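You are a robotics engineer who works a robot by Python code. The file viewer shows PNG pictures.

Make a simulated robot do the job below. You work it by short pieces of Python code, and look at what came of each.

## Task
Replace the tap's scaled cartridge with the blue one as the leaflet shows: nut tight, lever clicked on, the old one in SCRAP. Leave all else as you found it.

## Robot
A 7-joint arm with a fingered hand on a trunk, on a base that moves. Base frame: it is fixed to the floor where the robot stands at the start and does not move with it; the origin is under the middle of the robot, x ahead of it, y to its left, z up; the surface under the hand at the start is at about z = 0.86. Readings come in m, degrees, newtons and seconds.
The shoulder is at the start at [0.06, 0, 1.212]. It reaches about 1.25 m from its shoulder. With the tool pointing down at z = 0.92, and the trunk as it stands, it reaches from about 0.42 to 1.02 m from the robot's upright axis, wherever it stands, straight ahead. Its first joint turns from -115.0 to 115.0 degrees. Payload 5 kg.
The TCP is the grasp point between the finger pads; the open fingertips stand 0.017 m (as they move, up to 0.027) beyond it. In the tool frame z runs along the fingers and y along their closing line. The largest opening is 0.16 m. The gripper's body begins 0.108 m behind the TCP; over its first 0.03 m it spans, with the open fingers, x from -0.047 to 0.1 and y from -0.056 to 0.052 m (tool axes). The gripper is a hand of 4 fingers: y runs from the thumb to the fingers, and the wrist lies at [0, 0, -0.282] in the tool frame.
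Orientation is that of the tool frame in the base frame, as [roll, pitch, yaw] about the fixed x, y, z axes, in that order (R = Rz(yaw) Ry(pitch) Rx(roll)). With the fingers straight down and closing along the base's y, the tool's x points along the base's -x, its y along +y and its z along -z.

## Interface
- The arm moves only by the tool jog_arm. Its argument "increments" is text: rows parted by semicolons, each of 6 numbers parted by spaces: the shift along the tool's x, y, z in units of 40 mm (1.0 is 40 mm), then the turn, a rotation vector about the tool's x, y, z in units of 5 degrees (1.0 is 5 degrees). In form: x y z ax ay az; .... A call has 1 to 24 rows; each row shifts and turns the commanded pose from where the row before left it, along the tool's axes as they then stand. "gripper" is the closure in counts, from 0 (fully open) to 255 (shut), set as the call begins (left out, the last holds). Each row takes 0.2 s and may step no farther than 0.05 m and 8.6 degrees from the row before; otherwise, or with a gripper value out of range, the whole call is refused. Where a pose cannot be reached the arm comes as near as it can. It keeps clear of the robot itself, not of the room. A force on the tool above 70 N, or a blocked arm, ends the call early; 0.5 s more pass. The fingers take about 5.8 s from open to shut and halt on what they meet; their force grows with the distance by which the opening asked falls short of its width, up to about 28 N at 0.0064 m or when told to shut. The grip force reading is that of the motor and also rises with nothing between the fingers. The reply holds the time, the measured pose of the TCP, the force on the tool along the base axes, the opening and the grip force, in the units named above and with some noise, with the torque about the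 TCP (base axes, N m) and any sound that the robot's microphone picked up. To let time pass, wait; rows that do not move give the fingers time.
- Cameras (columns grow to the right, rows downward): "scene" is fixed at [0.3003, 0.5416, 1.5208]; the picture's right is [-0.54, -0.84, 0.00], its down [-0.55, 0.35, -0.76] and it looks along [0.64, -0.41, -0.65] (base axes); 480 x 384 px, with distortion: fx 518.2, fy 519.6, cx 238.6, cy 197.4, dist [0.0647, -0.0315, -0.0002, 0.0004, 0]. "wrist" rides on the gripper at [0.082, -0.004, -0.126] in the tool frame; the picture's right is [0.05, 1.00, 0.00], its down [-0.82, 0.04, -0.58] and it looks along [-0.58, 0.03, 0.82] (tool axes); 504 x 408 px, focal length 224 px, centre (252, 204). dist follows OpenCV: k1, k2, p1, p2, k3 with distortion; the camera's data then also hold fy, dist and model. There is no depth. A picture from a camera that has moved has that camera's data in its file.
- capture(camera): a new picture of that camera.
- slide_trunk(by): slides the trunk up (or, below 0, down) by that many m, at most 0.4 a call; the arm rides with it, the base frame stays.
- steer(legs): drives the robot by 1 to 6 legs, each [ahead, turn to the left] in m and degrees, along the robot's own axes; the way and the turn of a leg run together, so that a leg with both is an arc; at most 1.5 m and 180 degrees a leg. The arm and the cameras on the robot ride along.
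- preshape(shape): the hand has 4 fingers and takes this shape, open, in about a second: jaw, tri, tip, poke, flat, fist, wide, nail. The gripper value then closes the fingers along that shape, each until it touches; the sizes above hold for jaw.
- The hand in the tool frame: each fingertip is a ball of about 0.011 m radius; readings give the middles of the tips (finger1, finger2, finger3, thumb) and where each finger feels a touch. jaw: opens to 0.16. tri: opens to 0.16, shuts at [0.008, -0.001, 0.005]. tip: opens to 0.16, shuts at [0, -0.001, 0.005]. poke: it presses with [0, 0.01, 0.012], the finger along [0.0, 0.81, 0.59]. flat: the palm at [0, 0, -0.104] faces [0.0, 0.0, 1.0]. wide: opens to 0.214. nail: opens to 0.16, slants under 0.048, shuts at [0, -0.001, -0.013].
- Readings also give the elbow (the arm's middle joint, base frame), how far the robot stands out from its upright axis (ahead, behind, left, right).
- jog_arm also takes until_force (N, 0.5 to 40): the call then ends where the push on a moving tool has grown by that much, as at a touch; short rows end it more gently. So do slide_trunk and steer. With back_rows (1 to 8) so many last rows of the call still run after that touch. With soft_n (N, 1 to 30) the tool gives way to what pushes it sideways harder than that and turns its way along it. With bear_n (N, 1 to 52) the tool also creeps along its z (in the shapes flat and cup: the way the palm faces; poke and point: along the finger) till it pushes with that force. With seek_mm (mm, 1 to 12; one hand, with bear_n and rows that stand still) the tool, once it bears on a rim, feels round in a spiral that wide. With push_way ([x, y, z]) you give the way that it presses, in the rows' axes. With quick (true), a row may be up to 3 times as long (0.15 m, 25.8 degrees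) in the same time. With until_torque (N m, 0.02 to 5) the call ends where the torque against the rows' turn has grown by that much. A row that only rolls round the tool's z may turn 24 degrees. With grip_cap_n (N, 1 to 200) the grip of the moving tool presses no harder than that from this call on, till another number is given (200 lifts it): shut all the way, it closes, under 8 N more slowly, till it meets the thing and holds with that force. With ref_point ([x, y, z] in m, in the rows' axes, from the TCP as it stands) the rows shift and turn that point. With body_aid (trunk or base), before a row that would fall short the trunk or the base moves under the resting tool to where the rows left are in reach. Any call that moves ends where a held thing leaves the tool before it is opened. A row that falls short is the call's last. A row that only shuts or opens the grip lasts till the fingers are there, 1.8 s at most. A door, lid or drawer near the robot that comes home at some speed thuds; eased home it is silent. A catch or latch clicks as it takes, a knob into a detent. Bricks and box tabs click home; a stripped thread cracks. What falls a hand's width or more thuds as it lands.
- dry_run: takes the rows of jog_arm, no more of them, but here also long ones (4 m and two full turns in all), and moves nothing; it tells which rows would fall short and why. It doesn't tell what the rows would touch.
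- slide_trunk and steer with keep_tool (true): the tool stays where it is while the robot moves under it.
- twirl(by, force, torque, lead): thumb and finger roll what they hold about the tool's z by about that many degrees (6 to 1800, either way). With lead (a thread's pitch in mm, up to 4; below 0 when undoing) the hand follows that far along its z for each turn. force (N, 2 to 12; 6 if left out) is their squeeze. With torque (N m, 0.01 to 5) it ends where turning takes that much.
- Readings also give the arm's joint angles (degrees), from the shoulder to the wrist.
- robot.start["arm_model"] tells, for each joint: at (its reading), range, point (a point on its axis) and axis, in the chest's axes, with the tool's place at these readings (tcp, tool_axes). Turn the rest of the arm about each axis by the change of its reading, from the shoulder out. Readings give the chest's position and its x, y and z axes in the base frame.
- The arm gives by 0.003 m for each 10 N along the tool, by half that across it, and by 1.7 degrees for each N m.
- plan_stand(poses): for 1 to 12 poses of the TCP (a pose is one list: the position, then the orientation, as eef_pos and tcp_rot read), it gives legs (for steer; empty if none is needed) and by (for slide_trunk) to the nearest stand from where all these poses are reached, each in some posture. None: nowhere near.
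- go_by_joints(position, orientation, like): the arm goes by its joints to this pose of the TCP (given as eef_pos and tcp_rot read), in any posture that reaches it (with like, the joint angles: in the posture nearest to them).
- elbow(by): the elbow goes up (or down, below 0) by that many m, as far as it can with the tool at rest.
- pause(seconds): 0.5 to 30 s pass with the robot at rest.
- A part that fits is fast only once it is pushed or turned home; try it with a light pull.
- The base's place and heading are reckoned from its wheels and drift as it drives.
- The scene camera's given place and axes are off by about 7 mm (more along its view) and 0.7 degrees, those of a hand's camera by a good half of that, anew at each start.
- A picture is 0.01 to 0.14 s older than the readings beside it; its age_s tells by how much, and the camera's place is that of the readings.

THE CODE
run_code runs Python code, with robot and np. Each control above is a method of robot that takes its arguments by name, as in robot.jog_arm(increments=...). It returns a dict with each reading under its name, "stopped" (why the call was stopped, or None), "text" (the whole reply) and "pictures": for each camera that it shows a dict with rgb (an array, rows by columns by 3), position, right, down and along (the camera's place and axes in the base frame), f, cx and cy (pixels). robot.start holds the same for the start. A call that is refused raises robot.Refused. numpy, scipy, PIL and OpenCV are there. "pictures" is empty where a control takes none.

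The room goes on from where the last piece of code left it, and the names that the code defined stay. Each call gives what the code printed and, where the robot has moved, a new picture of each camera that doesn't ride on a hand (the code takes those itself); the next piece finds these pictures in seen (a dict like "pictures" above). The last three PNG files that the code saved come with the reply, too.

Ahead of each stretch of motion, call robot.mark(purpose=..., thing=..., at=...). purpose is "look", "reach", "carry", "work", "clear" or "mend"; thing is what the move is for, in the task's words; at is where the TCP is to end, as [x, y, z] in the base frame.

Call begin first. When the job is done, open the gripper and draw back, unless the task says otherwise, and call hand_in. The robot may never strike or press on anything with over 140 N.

Request:
begin()

```text
The code runs in /workdir/runs/start0.
time_s: 0.0
eef_pos: [0.6381, -0.0223, 1.1166]
tcp_rot: [180.0, 0.1, 180.0]
force: [0.3, -0.4, 0.0]
ft_torque: [0.0, -0.01, 0.01]
width: 0.16
gripper_force: 0.0
shape: jaw
fingertips: [[0.0299, 0.0901, 0.0071], [0.0002, 0.0896, 0.0067], [-0.0301, 0.0906, 0.008], [-0.0007, -0.0921, 0.0045]]
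joint angles: [23.1, 20.6, 25.0, 112.2, -11.2, 49.5, -82.2]
elbow: [0.2639, -0.0661, 1.6676]
trunk travel left (down, up): [-0.567, 0.423]
robot x, y, heading: [0.0018, 0.0008, 0.0]
stands out: [0.697, 0.31, 0.35, 0.35]
chest position: [0.0001, -0.0, 1.2113]
chest axes: [[1.0, 0.0, -0.0001], [0.0, 1.0, 0.0], [0.0001, 0.0, 1.0]]
at 0 s; pictures: scene
```

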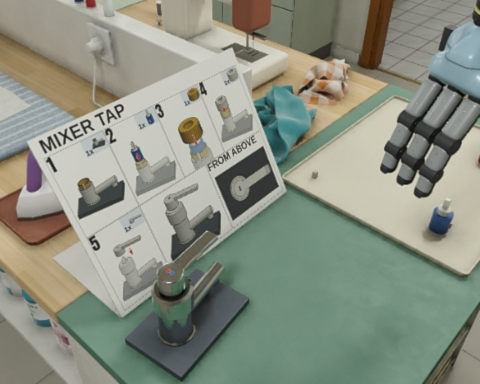

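```python
from PIL import Image
import cv2
print({k:v for k,v in robot.start.items() if k not in('pictures',)})
def save(p,name,scale=2,crop=None):
    im=Image.fromarray(np.asarray(p['rgb'] if isinstance(p,dict) else p).astype(np.uint8))
    if crop: im=im.crop(crop)
    im=im.resize((int(im.width*scale),int(im.height*scale)),Image.LANCZOS); im.save(name)
s=robot.capture(camera='scene'); w=robot.capture(camera='wrist')
S0=s['pictures']['scene']; W0=w['pictures']['wrist']
print({k:v for k,v in S0.items() if k!='rgb'});print({k:v for k,v in W0.items() if k!='rgb'})
save(S0,'s.png',2.5); save(W0,'w.png',2.5); save(S0,'l.png',5,(20,40,300,320))
```

```text
{'stopped': None, 'text': 'time_s: 0.0\neef_pos: [0.6381, -0.0223, 1.1166]\ntcp_rot: [180.0, 0.1, 180.0]\nforce: [0.3, -0.4, 0.0]\nft_torque: [0.0, -0.01, 0.01]\nwidth: 0.16\ngripper_force: 0.0\nshape: jaw\nfingertips: [[0.0299, 0.0901, 0.0071], [0.0002, 0.0896, 0.0067], [-0.0301, 0.0906, 0.008], [-0.0007, -0.0921, 0.0045]]\njoint angles: [23.1, 20.6, 25.0, 112.2, -11.2, 49.5, -82.2]\nelbow: [0.2639, -0.0661, 1.6676]\ntrunk travel left (down, up): [-0.567, 0.423]\nrobot x, y, heading: [0.0018, 0.0008, 0.0]\nstands out: [0.697, 0.31, 0.35, 0.35]\nchest position: [0.0001, -0.0, 1.2113]\nchest axes: [[1.0, 0.0, -0.0001], [0.0, 1.0, 0.0], [0.0001, 0.0, 1.0]]', 'time_s': 0.0, 'eef_pos': [0.6381, -0.0223, 1.1166], 'tcp_rot': [180.0, 0.1, 180.0], 'force': [0.3, -0.4, 0.0], 'ft_torque': [0.0, -0.01, 0.01], 'width': 0.16, 'gripper_force': 0.0, 'shape': 'jaw', 'fingertips': [[0.0299, 0.0901, 0.0071], [0.0002, 0.0896, 0.0067], [-0.0301, 0.0906, 0.008], [-0.0007, -0.0921, 0.0045]], 'joint angles': [23.1, 20.6, 25.0, 112.2, -11.2, 49.5, -82.2], 'elbow': [0.2639, -0.0661, 1.6676], 'trunk travel left (down, up)': [-0.567, 0.423], 'robot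 x, y, heading': [0.0018, 0.0008, 0.0], 'stands out': [0.697, 0.31, 0.35, 0.35], 'chest position': [0.0001, -0.0, 1.2113], 'chest axes': [[1.0, 0.0, -0.0001], [0.0, 1.0, 0.0], [0.0001, 0.0, 1.0]], 'arm_model': {'at': [23.06, 20.55, 24.97, 112.23, -11.17, 49.53, -82.2], 'range': [[-112.0, 112.0], [-18.0, 155.0], [-147.0, 147.0], [2.0, 147.0], [-164.0, 164.0], [-115.0, 115.0], [-172.0, 172.0]], 'point': [[0.0599, 0.0, -0.0999], [0.0599, -0.0001, 0.0001], [0.1083, -0.0206, 0.1403], [0.262, -0.0663, 0.4538], [0.4016, -0.0555, 0.3903], [0.6378, -0.023, 0.187], [0.6378, -0.0229, 0.117]], 'axis': [[0.0001, 0.0, -1.0], [0.3916, 0.9201, 0.0001], [0.323, -0.1375, 0.9364], [-0.0087, 0.9889, 0.1482], [0.7538, 0.1039, -0.6488], [-0.1358, 0.9907, 0.0008], [0.0001, 0.0008, -1.0]], 'slides': [False, False, False, False, False, False, False], 'tcp': [0.6378, -0.0228, -0.0947], 'tool_axes': [[-1.0, -0.0002, -0.0001], [-0.0002, 1.0, 0.0008], [0.0001, 0.0008, -1.0]]}}
{'position': array([0.3003, 0.5416, 1.5208]), 'right': array([-0.5375, -0.8433,  0.    ]), 'down': array([-0.5496,  0.3503, -0.7584]), 'along': array([ 0.6396, -0.4077, -0.6517]), 'f': 518.2, 'cx': 238.6, 'cy': 197.4, 'fy': 519.6, 'dist': array([ 0.0647, -0.0315, -0.0002,  0.0004,  0.    ]), 'model': 'radial', 'age_s': 0.096}
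{'position': array([ 0.5577, -0.027 ,  1.2415]), 'right': array([-5.180e-02,  9.987e-01,  5.000e-04]), 'down': array([0.8157, 0.042 , 0.5769]), 'along': array([ 0.5762,  0.0302, -0.8168]), 'f': 224.0, 'cx': 252.0, 'cy': 204.0, 'age_s': 0.031}
at 0 s; pictures: s.png, w.png, l.png
```

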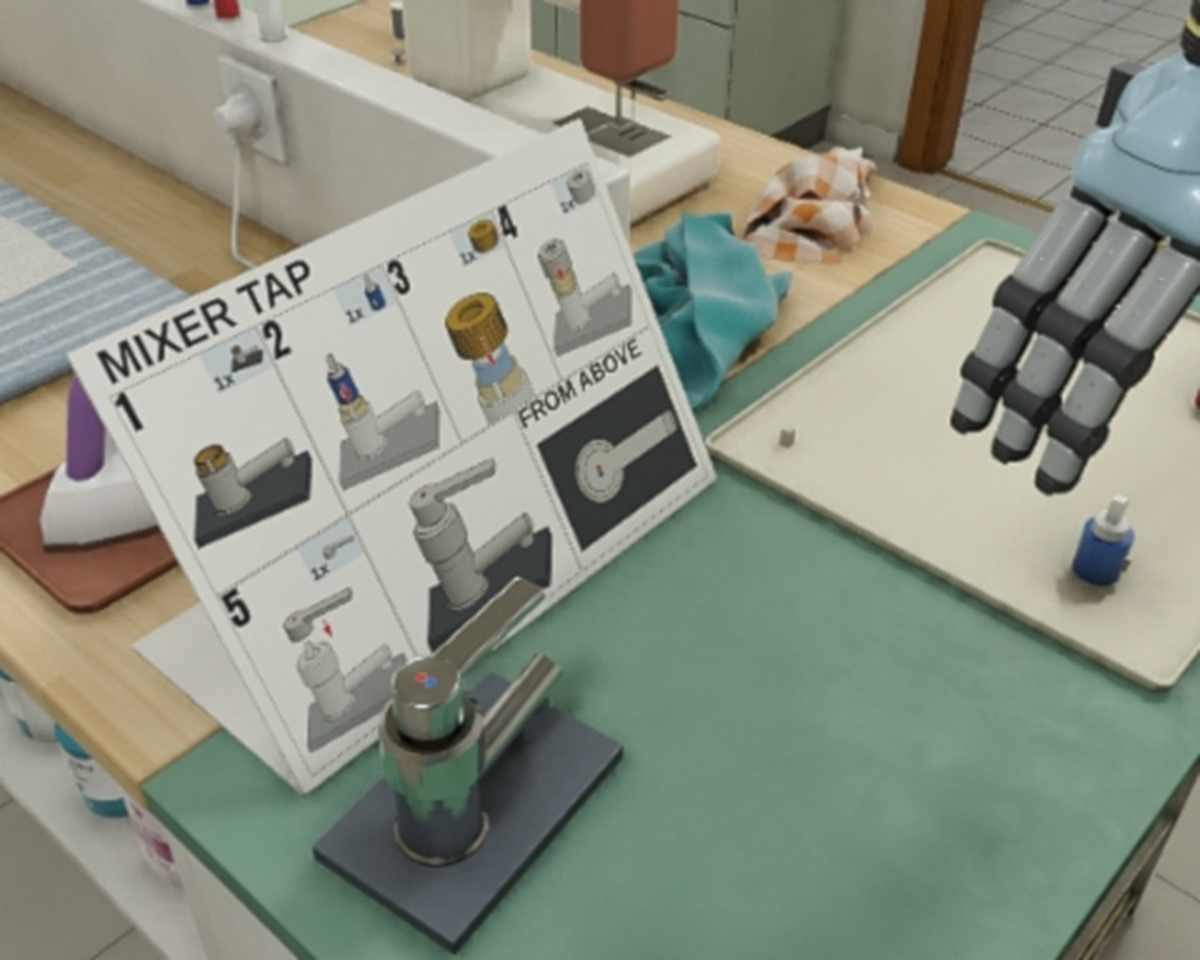

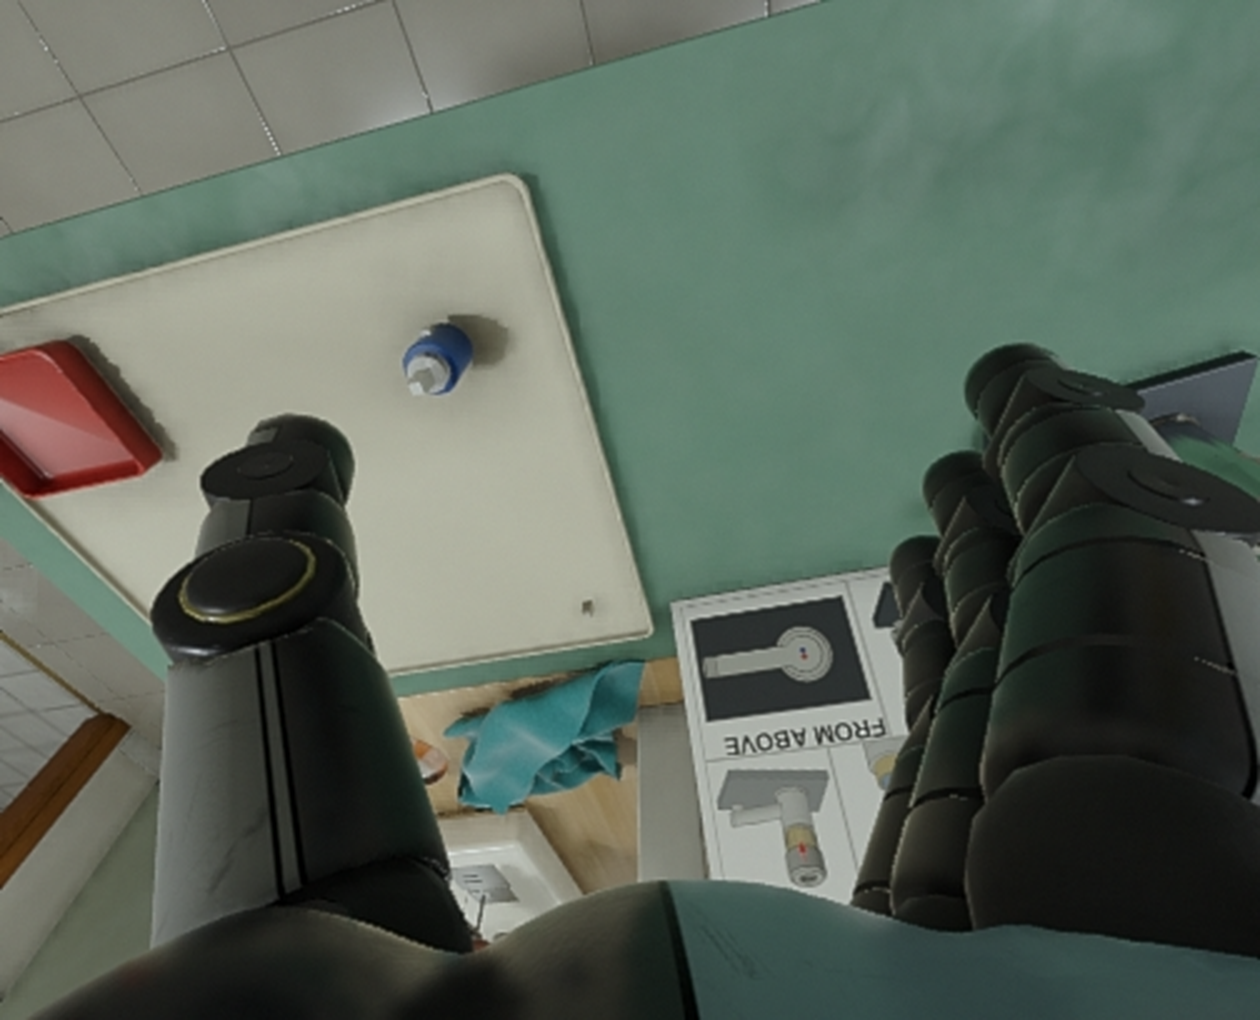

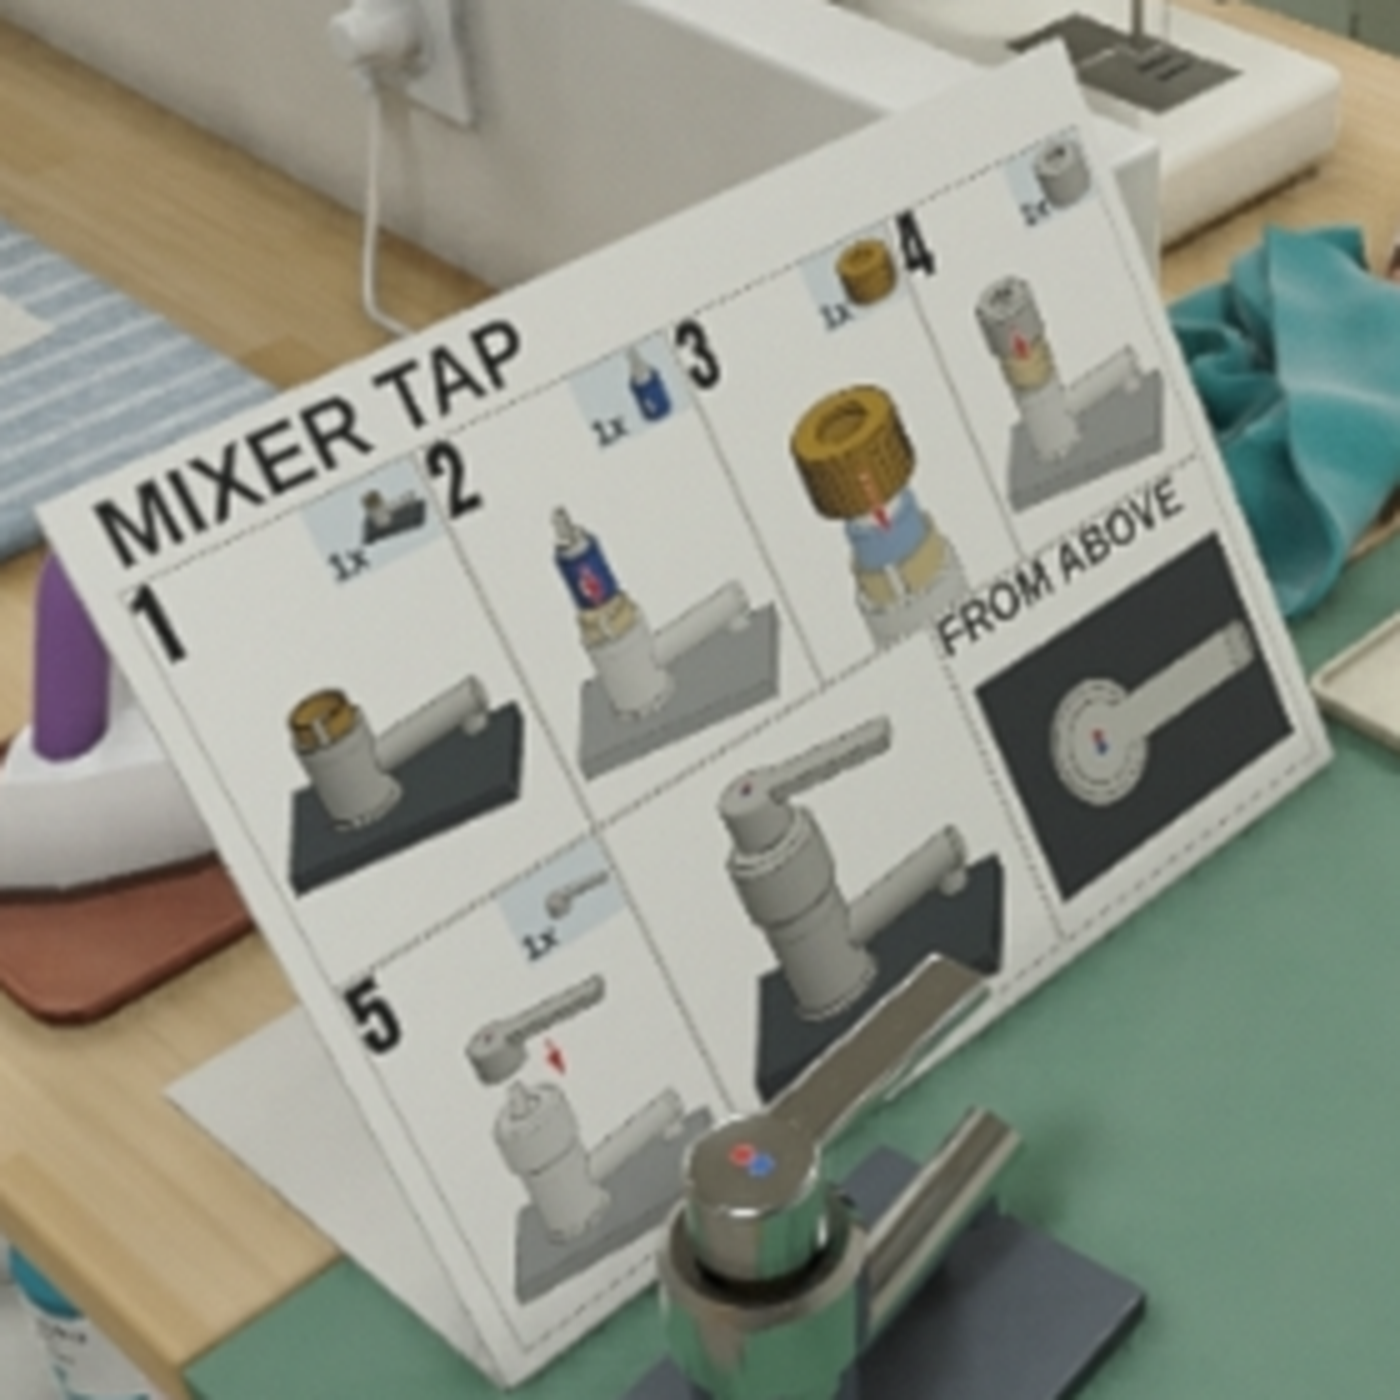

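```python
def avg(cam,n=8):
    ps=[robot.capture(camera=cam)['pictures'][cam] for _ in range(n)]
    p=dict(ps[-1]); p['rgb']=np.mean([q['rgb'].astype(float) for q in ps],0)
    for k in('position','right','down','along'): p[k]=np.mean([q[k] for q in ps],0)
    return p
S0=avg('scene',12); W0=avg('wrist',8)
src=np.float32([[27.5,141],[232,48],[286.5,191],[121.5,317]])
dst=np.float32([[0,0],[1500,0],[1500,1060],[0,1060]])
H=cv2.getPerspectiveTransform(src,dst)
L=cv2.warpPerspective(S0['rgb'].astype(np.float32),H,(1500,1060),flags=cv2.INTER_LANCZOS4)
save(np.clip(L,0,255),'l.png',1)
save(S0,'s.png',7,(115,220,265,384))
save(W0,'w.png',10,(140,110,250,260))
print(robot.pause(seconds=0.5)['time_s'])
```

```text
0.5
at 1 s; pictures: scene, l.png, s.png, w.png
```

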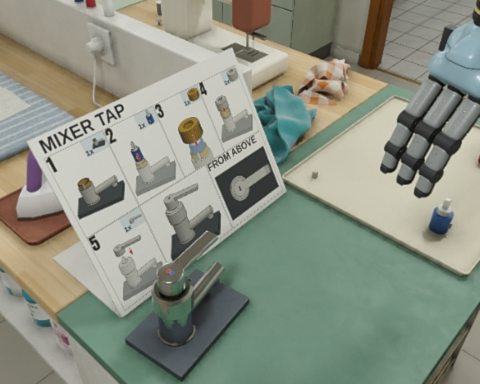

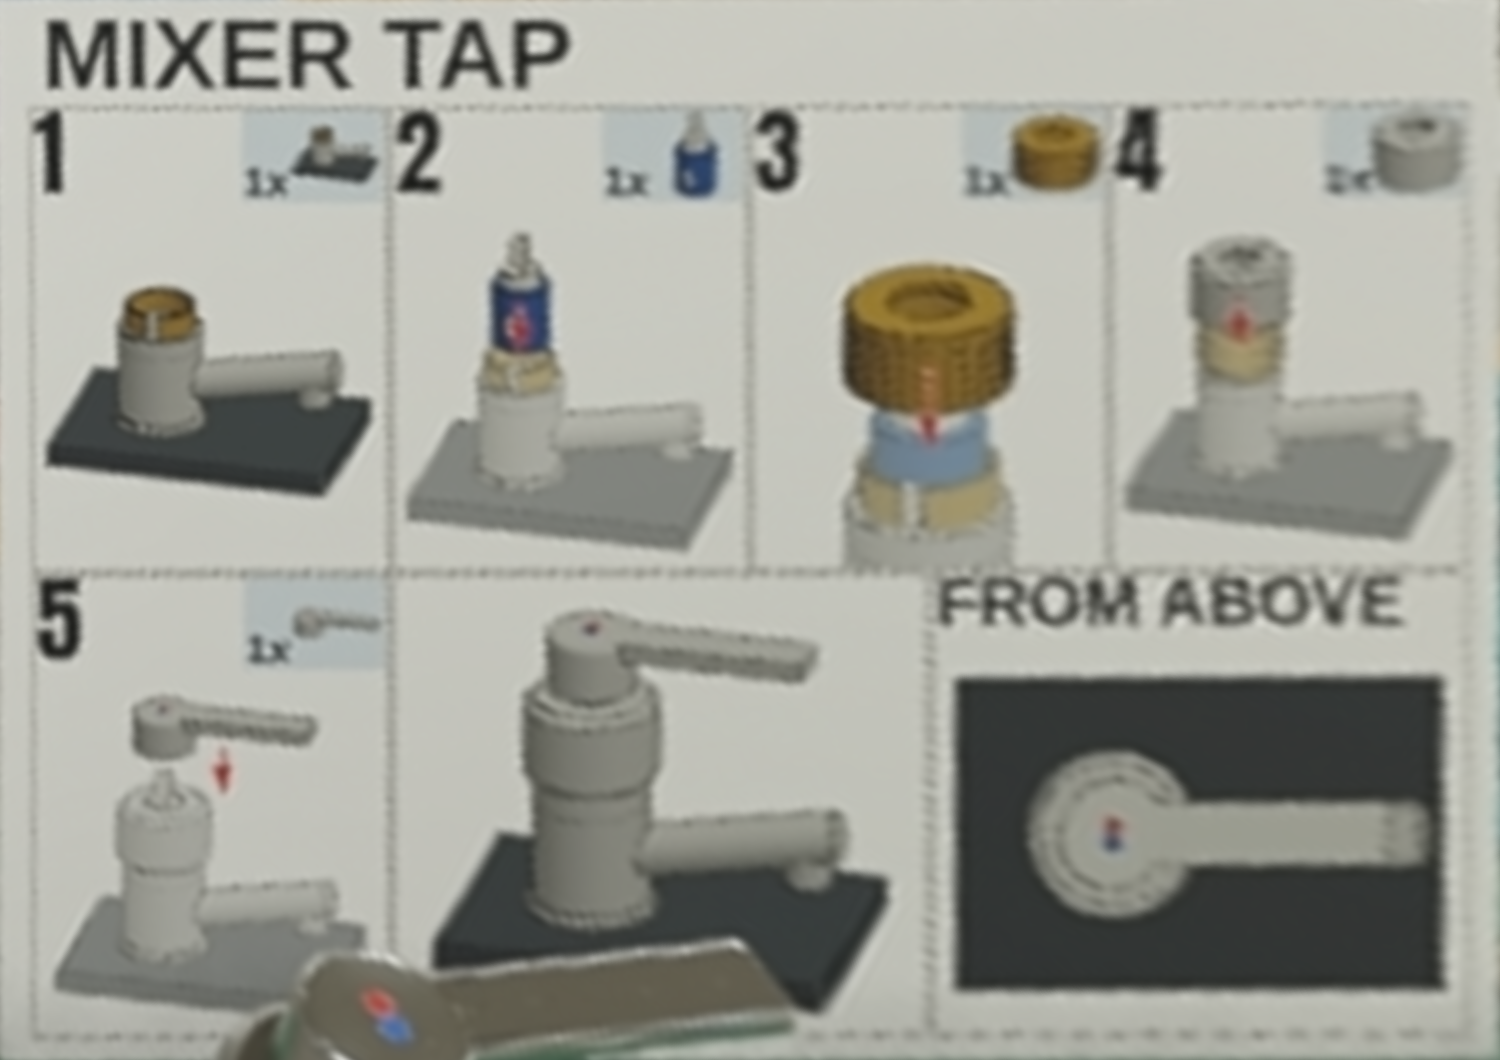

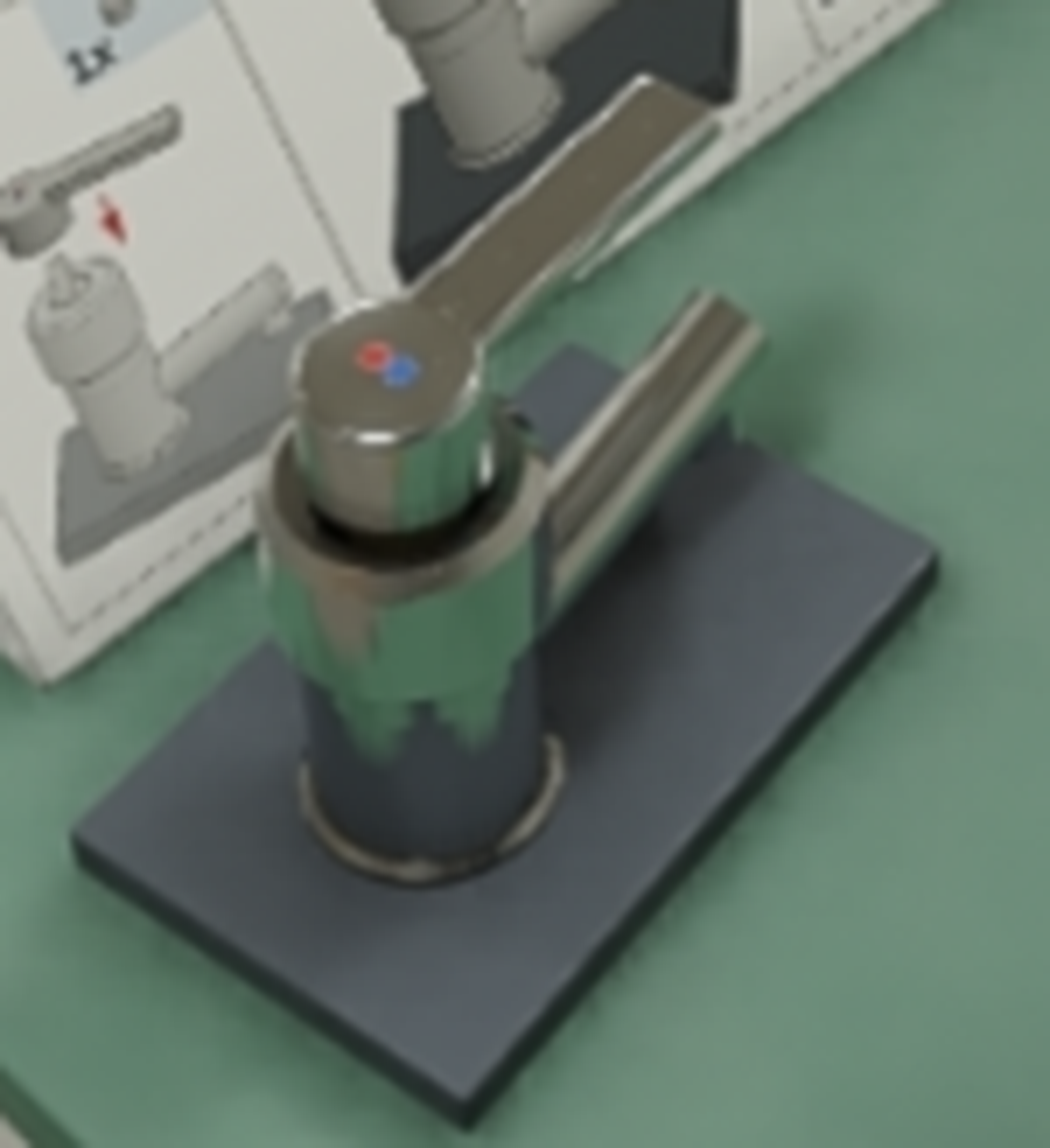

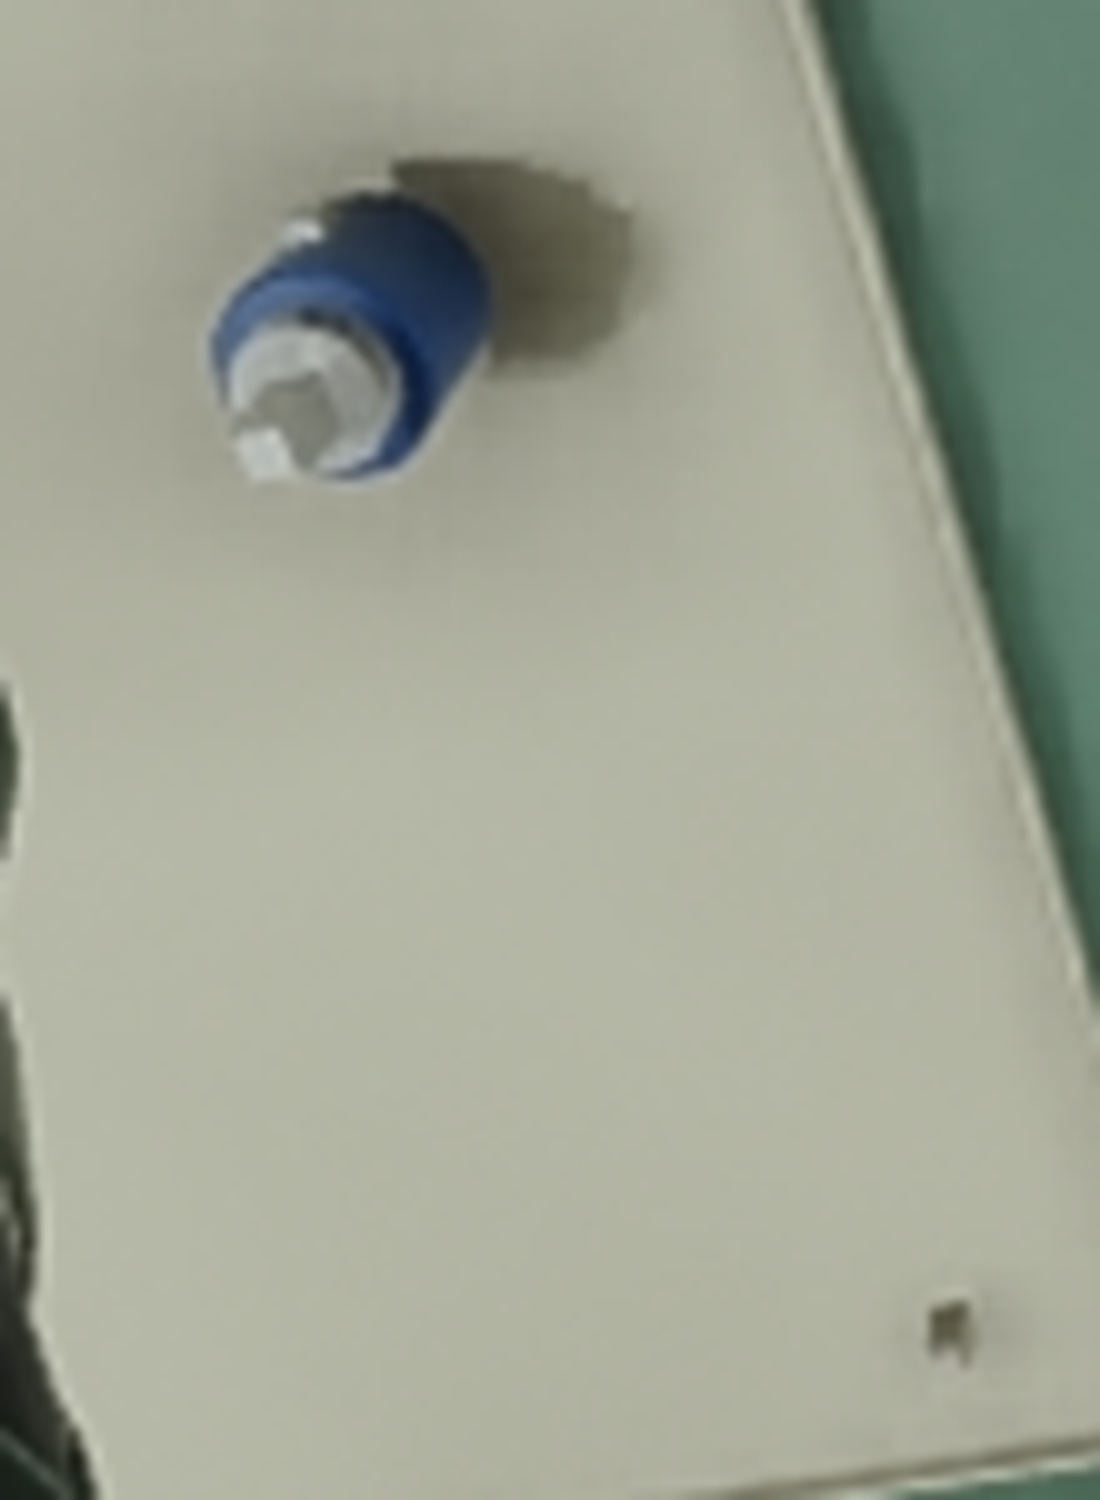

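```python
from scipy.spatial.transform import Rotation as Rot
from scipy.optimize import least_squares
np.set_printoptions(precision=4,suppress=True)
def KD(p):
    K=np.array([[p['f'],0,p['cx']],[0,p.get('fy',p['f']),p['cy']],[0,0,1.]])
    return K,np.array(p.get('dist',np.zeros(5)),float)
def ray(p,u,v):
    K,D=KD(p); x,y=cv2.undistortPoints(np.array([[[u,v]]],float),K,D)[0,0]
    d=x*np.array(p['right'])+y*np.array(p['down'])+np.array(p['along']); return d/np.linalg.norm(d)
def onz(p,u,v,z):
    d=ray(p,u,v); o=np.array(p['position']); return o+d*(z-o[2])/d[2]
def proj(p,X):
    X=np.atleast_2d(X).astype(float)-p['position']; c=X@np.array([p['right'],p['down'],p['along']]).T
    K,D=KD(p); return cv2.projectPoints(c,np.zeros(3),np.zeros(3),K,D)[0][:,0]
def tri(*obs):
    A=np.zeros((3,3));b=np.zeros(3)
    for p,u,v in obs:
        d=ray(p,u,v);M=np.eye(3)-np.outer(d,d);A+=M;b+=M@p['position']
    X=np.linalg.solve(A,b); return X,[proj(p,X)[0]-[u,v] for p,u,v in obs]
c=lambda x,y:(115+x/7-.5,220+y/7-.5)
for n,xy in dict(a=(72,835),b=(465,1100),c=(937,550),d=(570,343)).items(): print(n,onz(S0,*c(*xy),0.872))
print('bot',onz(S0,*c(467,1132),0.86))
print('ring',onz(S0,*c(432,775),0.874),onz(S0,*c(298,785),0.874),onz(S0,*c(566,765),0.874))
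for z in(0.98,0.99,1.0,1.01,1.02): print(z,onz(S0,*c(387,364),z),onz(S0,*c(295,372),z),onz(S0,*c(480,362),z),onz(S0,*c(682,98),z+.005))
print('tray corner',tri((S0,283,176.5),(W0,260.5,254)))
print('tray corner2',tri((S0,464.5,274.5),(W0,207,70)))
print('small',tri((S0,314.5,174.5),(W0,234.5,242.5)))
print('stem top',tri((S0,448,199.5),(W0,165.8,154.8)))
print('leaf',tri((S0,286.5,191),(W0,268.5,241)))
for uv in [(30,135),(64,182),(10,198)]: print(onz(W0,*uv,0.88))
print('leaf bottom left',onz(S0,121.5,317,0.86), onz(S0,53,258,0.86))
save(S0,'s.png',12,(410,180,480,250)); save(W0,'w.png',8,(0,100,110,220))
```

```text
a [0.761  0.4438 0.872 ]
b [0.664  0.4031 0.872 ]
c [0.7256 0.2524 0.872 ]
d [0.8232 0.2921 0.872 ]
bot [0.6644 0.4033 0.86  ]
ring [0.7323 0.375  0.874 ] [0.7453 0.3997 0.874 ] [0.7193 0.3502 0.874 ]
0.98 [0.7507 0.3664 0.98  ] [0.7585 0.3824 0.98  ] [0.7413 0.3508 0.98  ] [0.7788 0.283  0.985 ]
0.99 [0.7424 0.3696 0.99  ] [0.7501 0.3854 0.99  ] [0.7332 0.3544 0.99  ] [0.7699 0.2878 0.995 ]
1.0 [0.734  0.3729 1.    ] [0.7416 0.3883 1.    ] [0.725  0.3579 1.    ] [0.761  0.2926 1.005 ]
1.01 [0.7257 0.3761 1.01  ] [0.7331 0.3912 1.01  ] [0.7169 0.3614 1.01  ] [0.752  0.2975 1.015 ]
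1.02 [0.7174 0.3793 1.02  ] [0.7246 0.3942 1.02  ] [0.7087 0.3649 1.02  ] [0.7431 0.3023 1.025 ]
tray corner (array([0.9604, 0.0154, 0.8652]), [array([-1.0419, -3.4993]), array([ 0.3053, -3.1102])])
tray corner2 (array([ 0.5905, -0.0938,  0.8467]), [array([-0.4599, -0.2583]), array([-0.2622, -0.5351])])
small (array([ 0.9355, -0.0482,  0.8575]), [array([-0.8653, -2.5086]), array([ 0.204 , -2.3066])])
stem top (array([ 0.7012, -0.1565,  0.9065]), [array([-1.9308, -1.5878]), array([-0.8509, -2.6635])])
leaf (array([0.9258, 0.0316, 0.8569]), [array([-1.1081, -3.0313]), array([ 0.1547, -2.7279])])
[ 0.6944 -0.3803  0.88  ]
[ 0.7809 -0.363   0.88  ]
[ 0.8226 -0.4827  0.88  ]
leaf bottom left [0.8084 0.431  0.86  ] [0.9857 0.4813 0.86  ]
at 1 s; pictures: s.png, w.png
```

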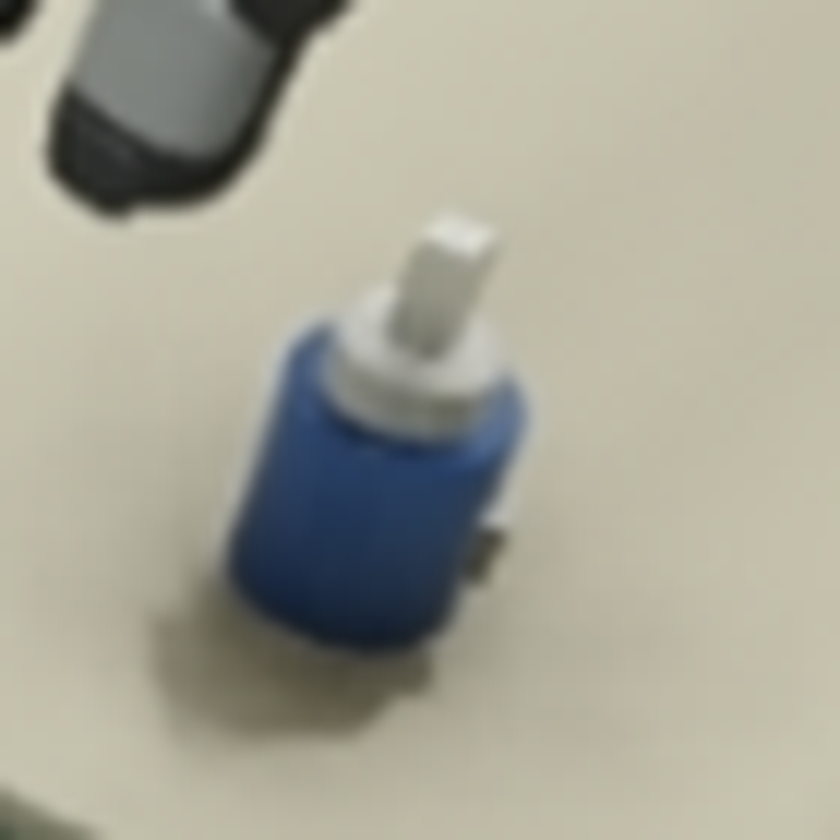

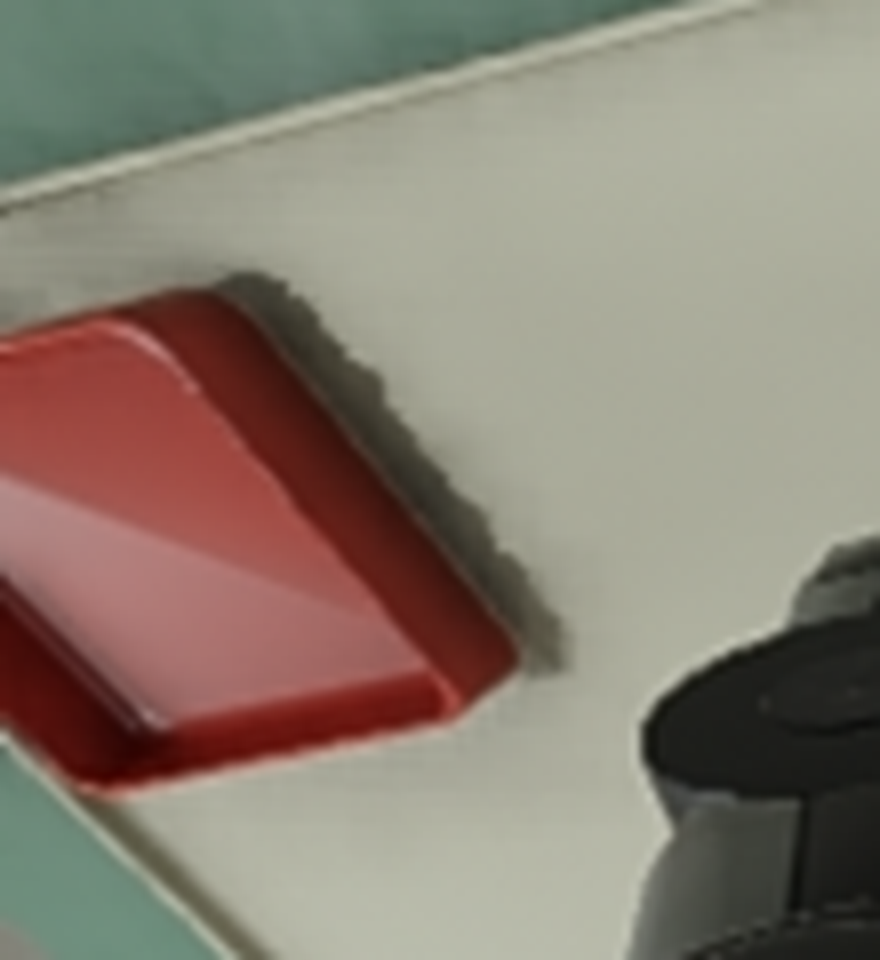

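```python
BL=onz(S0,121.5,317,0.86);BR=onz(S0,286.5,191,0.86)
e=(BR-BL)/np.linalg.norm(BR-BL); nb=np.array([-e[1],e[0],0])
def f(x):
    up=x[0]*nb+np.array([0,0,x[1]]); return np.r_[proj(S0,BL+up)[0]-[27.5,141],proj(S0,BR+up)[0]-[232,48]]
r=least_squares(f,[.1,.25]); print(BL,BR,nb,r.x,r.fun)
T=np.array([.733,.374,0]); d0=(BL-T)@nb
for z in(.9,.95,1.,1.05,1.1): print(z,d0+r.x[0]*(z-.86)/r.x[1])
rs=[robot.capture(camera='wrist') for _ in range(6)]
print(rs[0].keys()); print(rs[0]['text'])
print(np.array([q['pictures']['wrist']['position'] for q in rs]));print(np.array([q['pictures']['wrist']['along'] for q in rs]))
```

```text
[0.8084 0.431  0.86  ] [0.9141 0.0376 0.86  ] [0.9658 0.2595 0.    ] [0.1445 0.2556] [-0.6198  1.3613  0.1856 -1.3359]
0.9 0.11027606599638955
0.95 0.13854482368301166
1.0 0.1668135813696338
1.05 0.195082339056256
1.1 0.22335109674287817
dict_keys(['stopped', 'text', 'taken', 'pictures'])
taken
[[ 0.5577 -0.0269  1.2416]
 [ 0.5577 -0.0269  1.2416]
 [ 0.5577 -0.0269  1.2416]
 [ 0.5577 -0.0269  1.2416]
 [ 0.5577 -0.0269  1.2416]
 [ 0.5577 -0.0269  1.2416]]
[[ 0.5763  0.0302 -0.8167]
 [ 0.5763  0.0302 -0.8167]
 [ 0.5763  0.0302 -0.8167]
 [ 0.5763  0.0302 -0.8167]
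 [ 0.5763  0.0302 -0.8167]
 [ 0.5763  0.0302 -0.8167]]
at 1 s; pictures: none, as the robot has not moved
```

```python
R0=np.diag([-1.,1,-1])
def RZ(psi): return Rot.from_euler('z',psi,degrees=True).as_matrix()@R0
def Rm(r): return Rot.from_euler('xyz',r['tcp_rot'],degrees=True).as_matrix()
class St: pass
st=St(); st.r=robot.start; st.P=np.array(robot.start['eef_pos']); st.R=Rm(robot.start)
def psi_of(R): return np.degrees(np.arctan2(-R[1,0],-R[0,0]))
def G(w): return int(round(np.clip(255*(1-w/0.16),0,255)))
def show(r,full=False):
    st.r=r
    if full: print(r['text']); return
    skip=('elbow','trunk travel','robot x','stands out','chest','shape')
    print(' | '.join(l for l in r['text'].split('\n') if not l.startswith(skip)),'| psi %.1f'%psi_of(Rm(r)),'| stopped',r['stopped'])
def sync(): st.P=np.array(st.r['eef_pos']); st.R=Rm(st.r)
def rows_for(way,step=0.04,ang=8.):
    P,R=st.P.copy(),st.R.copy(); rows=[]
    for w in way:
        P1=np.array(w[0],float); R1=R if w[1] is None else (RZ(w[1]) if np.isscalar(w[1]) else w[1])
        stp=w[2] if len(w)>2 else step
        rv=Rot.from_matrix(R.T@R1).as_rotvec()
        n=int(max(1,np.ceil(np.linalg.norm(P1-P)/stp-1e-6),np.ceil(np.degrees(np.linalg.norm(rv))/ang-1e-6)))
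        d=(P1-P)/n
        for i in range(n):
            rows.append(np.r_[R.T@d/0.04,np.degrees(rv/n)/5]); R=R@Rot.from_rotvec(rv/n).as_matrix()
        P=P1
    return rows,P,R
def fmt(rows): return '; '.join(' '.join('%.5f'%v for v in r) for r in rows)
def go(way,step=0.04,ang=8.,still=0,pre=0,full=False,**kw):
    rows,P,R=rows_for(way,step,ang); rows=[np.zeros(6)]*pre+rows+[np.zeros(6)]*still
    r=robot.jog_arm(increments=fmt(rows),**kw); show(r,full); st.P,st.R=P,R
    if r['stopped'] or any(k in kw for k in('bear_n','soft_n')): sync()
    else: print('  err mm',(np.array(r['eef_pos'])-P)*1000)
    return r
WS={'W0':W0}; SS={'S0':S0}
def wpic(n,k=6): WS[n]=avg('wrist',k); WS[n]['r']=st.r; return WS[n]
def spic(n,k=8): SS[n]=avg('scene',k); SS[n]['r']=st.r; return SS[n]
W0['r']=robot.start;S0['r']=robot.start
robot.mark(purpose='reach',thing='lever',at=[0.733,0.374,0.995])
show(robot.preshape(shape='tip'))
go([([0.715,0.17,1.11],-50)],gripper=G(0.12))
save(wpic('W1'),'w.png',2.5); spic('S1');
```

```text
time_s: 1.4 | eef_pos: [0.6382, -0.0222, 1.1166] | tcp_rot: [179.9, 0.1, 180.0] | force: [-0.1, 0.9, 0.8] | ft_torque: [0.01, 0.02, 0.0] | width: 0.16 | gripper_force: 0.0 | fingertips: [[0.0304, 0.1216, -0.0121], [0.0002, 0.0896, 0.0067], [-0.0303, 0.122, -0.0118], [0.0001, -0.0929, 0.0045]] | joint angles: [23.1, 20.6, 25.0, 112.2, -11.2, 49.5, -82.2] | psi -0.0 | stopped None
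time_s: 3.3 | eef_pos: [0.7144, 0.1719, 1.1097] | tcp_rot: [-179.6, -0.1, 129.8] | force: [0.1, -0.6, -0.8] | ft_torque: [0.02, 0.0, 0.0] | width: 0.1196 | gripper_force: 0.0 | fingertips: [[0.0304, 0.1149, -0.0082], [-0.0007, 0.07, 0.0072], [-0.0297, 0.1239, -0.0141], [-0.0001, -0.0728, 0.0043]] | joint angles: [-3.5, 29.7, 15.0, 97.0, -9.1, 54.9, -17.7] | joints allow a turn about the tool's z of: [240.0, -190.0] | psi -50.2 | stopped None
  err mm [-0.6  1.9 -0.3]
at 3 s; pictures: scene, w.png
```

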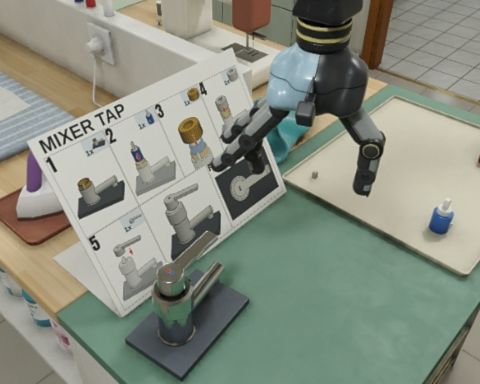

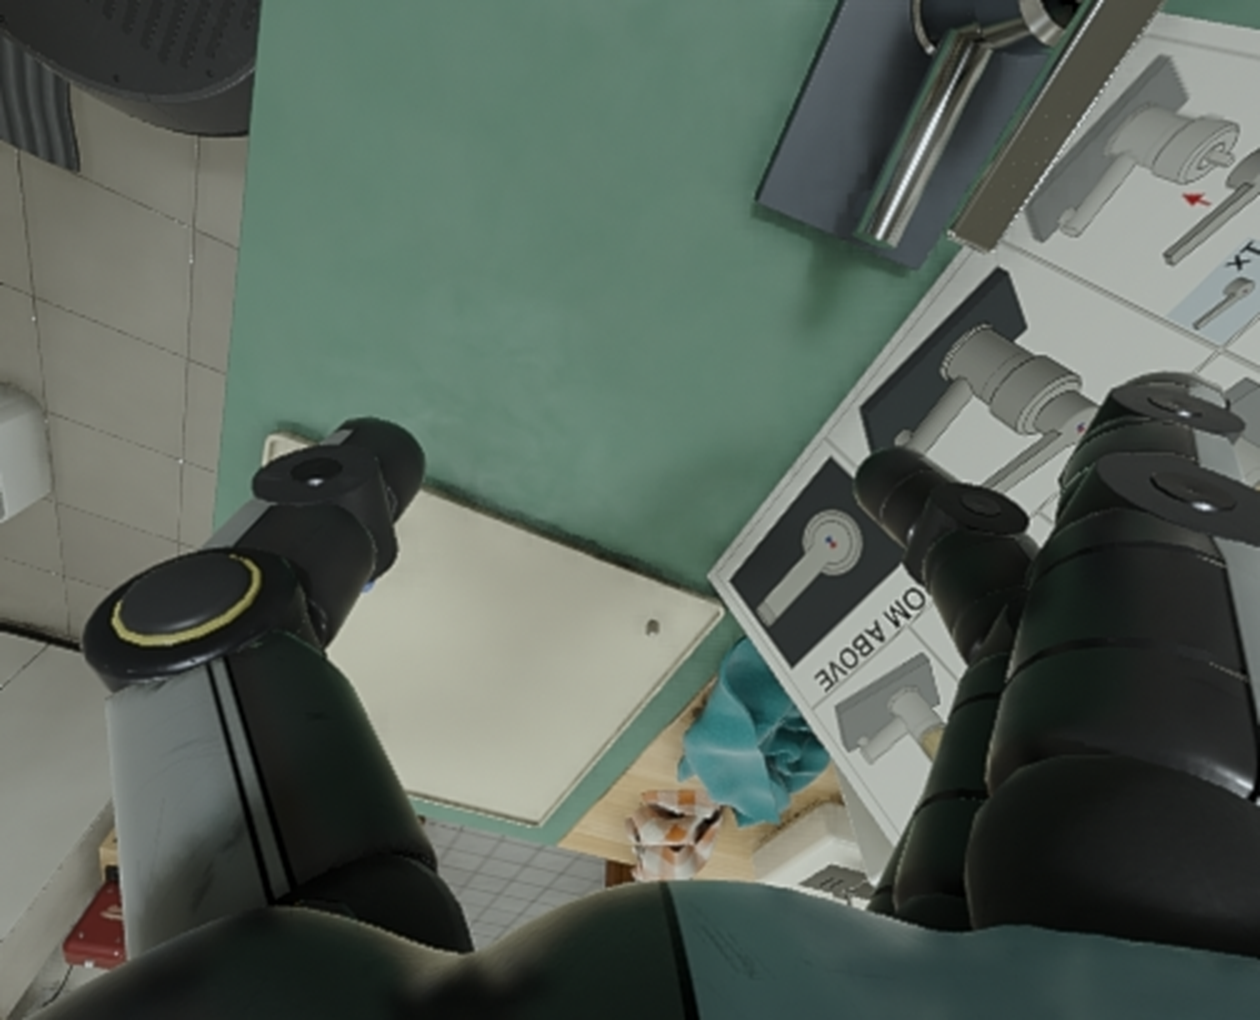

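```python
go([([0.748,0.32,1.07],-68)],gripper=G(0.08))
save(wpic('W2'),'w.png',2.5); spic('S2');
```

```text
time_s: 4.6 | eef_pos: [0.7479, 0.3204, 1.071] | tcp_rot: [-180.0, 0.1, 111.8] | force: [-0.1, 0.1, 0.2] | ft_torque: [0.02, 0.02, 0.0] | width: 0.075 | gripper_force: 0.1 | fingertips: [[0.0292, 0.1209, -0.0108], [0.0003, 0.0424, 0.0048], [-0.0302, 0.1232, -0.0129], [0.0001, -0.0549, 0.0041]] | joint angles: [-18.1, 39.9, 10.5, 84.0, -8.2, 56.9, 8.9] | joints allow a turn about the tool's z of: [200.0, -210.0] | psi -68.2 | stopped None
  err mm [-0.1  0.4  1. ]
at 5 s; pictures: scene, w.png
```

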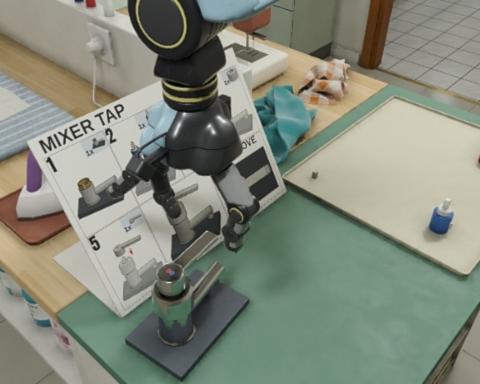

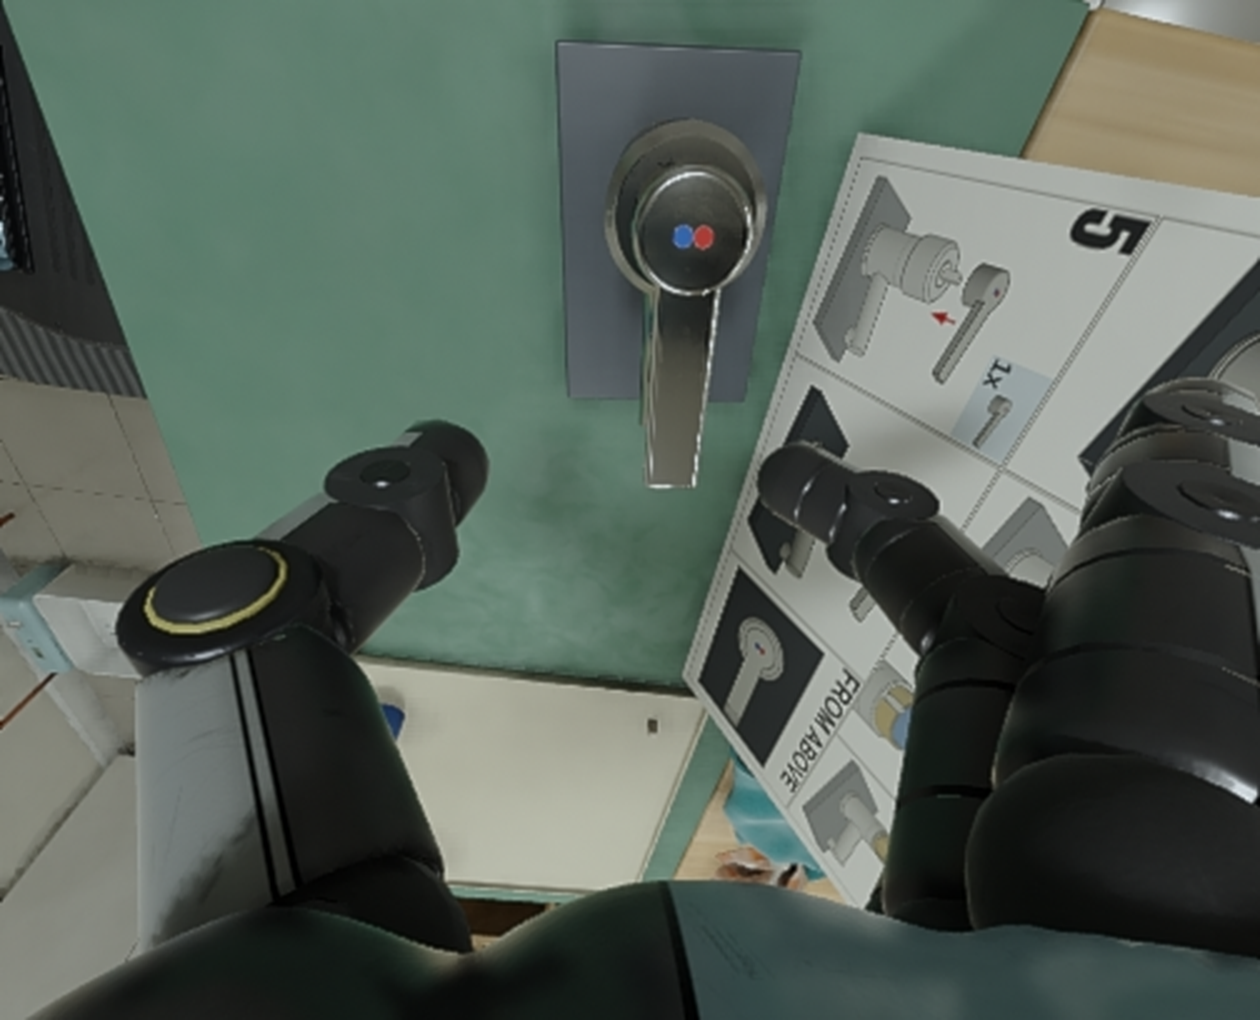

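```python
from scipy.ndimage import map_coordinates, gaussian_filter
from PIL import ImageDraw
def samp(p,uv): # edge-origin coords
    uv=np.asarray(uv); return np.stack([map_coordinates(p['rgb'][...,k].astype(float),[uv[...,1]-.5,uv[...,0]-.5],order=3,mode='nearest') for k in range(3)],-1)
def edge_pts(p,pts,nrm,half=2.0):
    t=np.arange(-half,half+1e-6,.1); uv=pts[:,None,:]+t[None,:,None]*nrm[:,None,:]
    g=np.linalg.norm(np.gradient(samp(p,uv),axis=1),axis=2); i=g.argmax(1)
    ok=(i>0)&(i<len(t)-1); return (pts+t[i][:,None]*nrm)[ok],g.max(1)[ok]
def line(p,a,b,t0=.1,t1=.9,half=1.5):
    a=np.array(a,float);b=np.array(b,float);d=(b-a)/np.linalg.norm(b-a);n=np.array([-d[1],d[0]])
    pts=a+np.linspace(t0,t1,40)[:,None]*(b-a); q,g=edge_pts(p,pts,np.tile(n,(40,1)),half)
    s=(q-a)@d;o=(q-a)@n
    k=least_squares(lambda k:k[0]+k[1]*s-o,[np.median(o),0],loss='cauchy',f_scale=.2).x
    return np.cross(np.r_[a+n*k[0],1],np.r_[a+n*k[0]+d+n*k[1],1])
def corner(p,a,b,c,r1=(.1,.9),r2=(.1,.9),half=1.5):
    x=np.cross(line(p,b,a,*r1,half),line(p,b,c,*r2,half)); return x[:2]/x[2]
def quad(p,q,half=1.5):
    q=np.array(q,float)
    for it in range(2): q=np.array([corner(p,q[i-1],q[i],q[(i+1)%4],half=half) for i in range(4)])
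    return q
obs=[]
def add(v,n,uv,w=1.): obs.append((v,n,np.array(uv,float),w))
ALL=lambda v:(WS if v[0]=='W' else SS)[v]
# dark rectangle: BL,BR,TR,TL as printed
for v,q in dict(S0=[(583,552),(696,465),(659,365),(537,443)],W0=[(841,596),(691,619),(706,722),(871,700)],W1=[(833,457),(731,581),(792,668),(903,548)],W2=[(738,569),(701,673),(766,767),(824,654)]).items():
    q0=np.array(q)/2.5;q=quad(ALL(v),q0);print(v,(q-q0).ravel())
    for i in range(4): add(v,'R%d'%i,q[i],1 if (v,i)!=('W1',3) else .5)
q0=np.array([(801,51),(556,42),(568,398),(746,402)])/2.5;q=quad(WS['W2'],q0);print(q-q0)
for i in range(4): add('W2','P'+'abcd'[i],q[i])
c=lambda x,y:(115+x/7,220+y/7)
for n,xy in dict(a=(72,833),b=(465,1100),c=(938,550),d=(570,341)).items(): add('S0','P'+n,c(*xy))
def blob(p,uv,ch,r=5):
    x0,y0=int(uv[0]),int(uv[1]);I=p['rgb'][y0-r:y0+r+1,x0-r:x0+r+1];m=I[...,ch]-I[...,2-ch];m=np.clip(m-.45*m.max(),0,None)
    yy,xx=np.mgrid[-r:r+1,-r:r+1];return np.array([x0+.5+(m*xx).sum()/m.sum(),y0+.5+(m*yy).sum()/m.sum()])
add('S0','red',blob(S0,c(375,356),0,3));add('S0','blue',blob(S0,c(400,372),2,3))
add('W2','red',blob(WS['W2'],(281.5,95),0,6));add('W2','blue',blob(WS['W2'],(273,95),2,6))
print(obs[-4:])
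save(WS['W1'],'w.png',8,(290,0,470,130)); save(WS['W2'],'w2.png',6,(150,10,350,220)); save(SS['S2'],'s.png',6,(90,120,280,300))
```

```text
S0 [-0.3699 -0.1099  0.3578  0.3988 -0.3731 -0.0273 -0.2269  0.7298]
W0 [ 0.444  -0.0979 -0.2671  0.5433  0.2842 -0.0379  0.2429 -0.0324]
W1 [-0.6612 -0.8596 -0.891  -0.1347 -0.0994  0.3566  2.4816  3.2261]
W2 [ 0.2009 -1.3659 -1.1604  3.1635 -1.1691  0.5622  0.1871  0.1144]
[[ 0.7422  0.9192]
 [-0.4852  0.0178]
 [-0.6421  0.1399]
 [-0.622   0.419 ]]
[('S0', 'red', array([168.1875, 270.8444]), 1.0), ('S0', 'blue', array([172.3205, 273.097 ]), 1.0), ('W2', 'red', array([281.594 ,  94.9305]), 1.0), ('W2', 'blue', array([273.1638,  94.7321]), 1.0)]
at 5 s; pictures: w.png, w2.png, s.png
```

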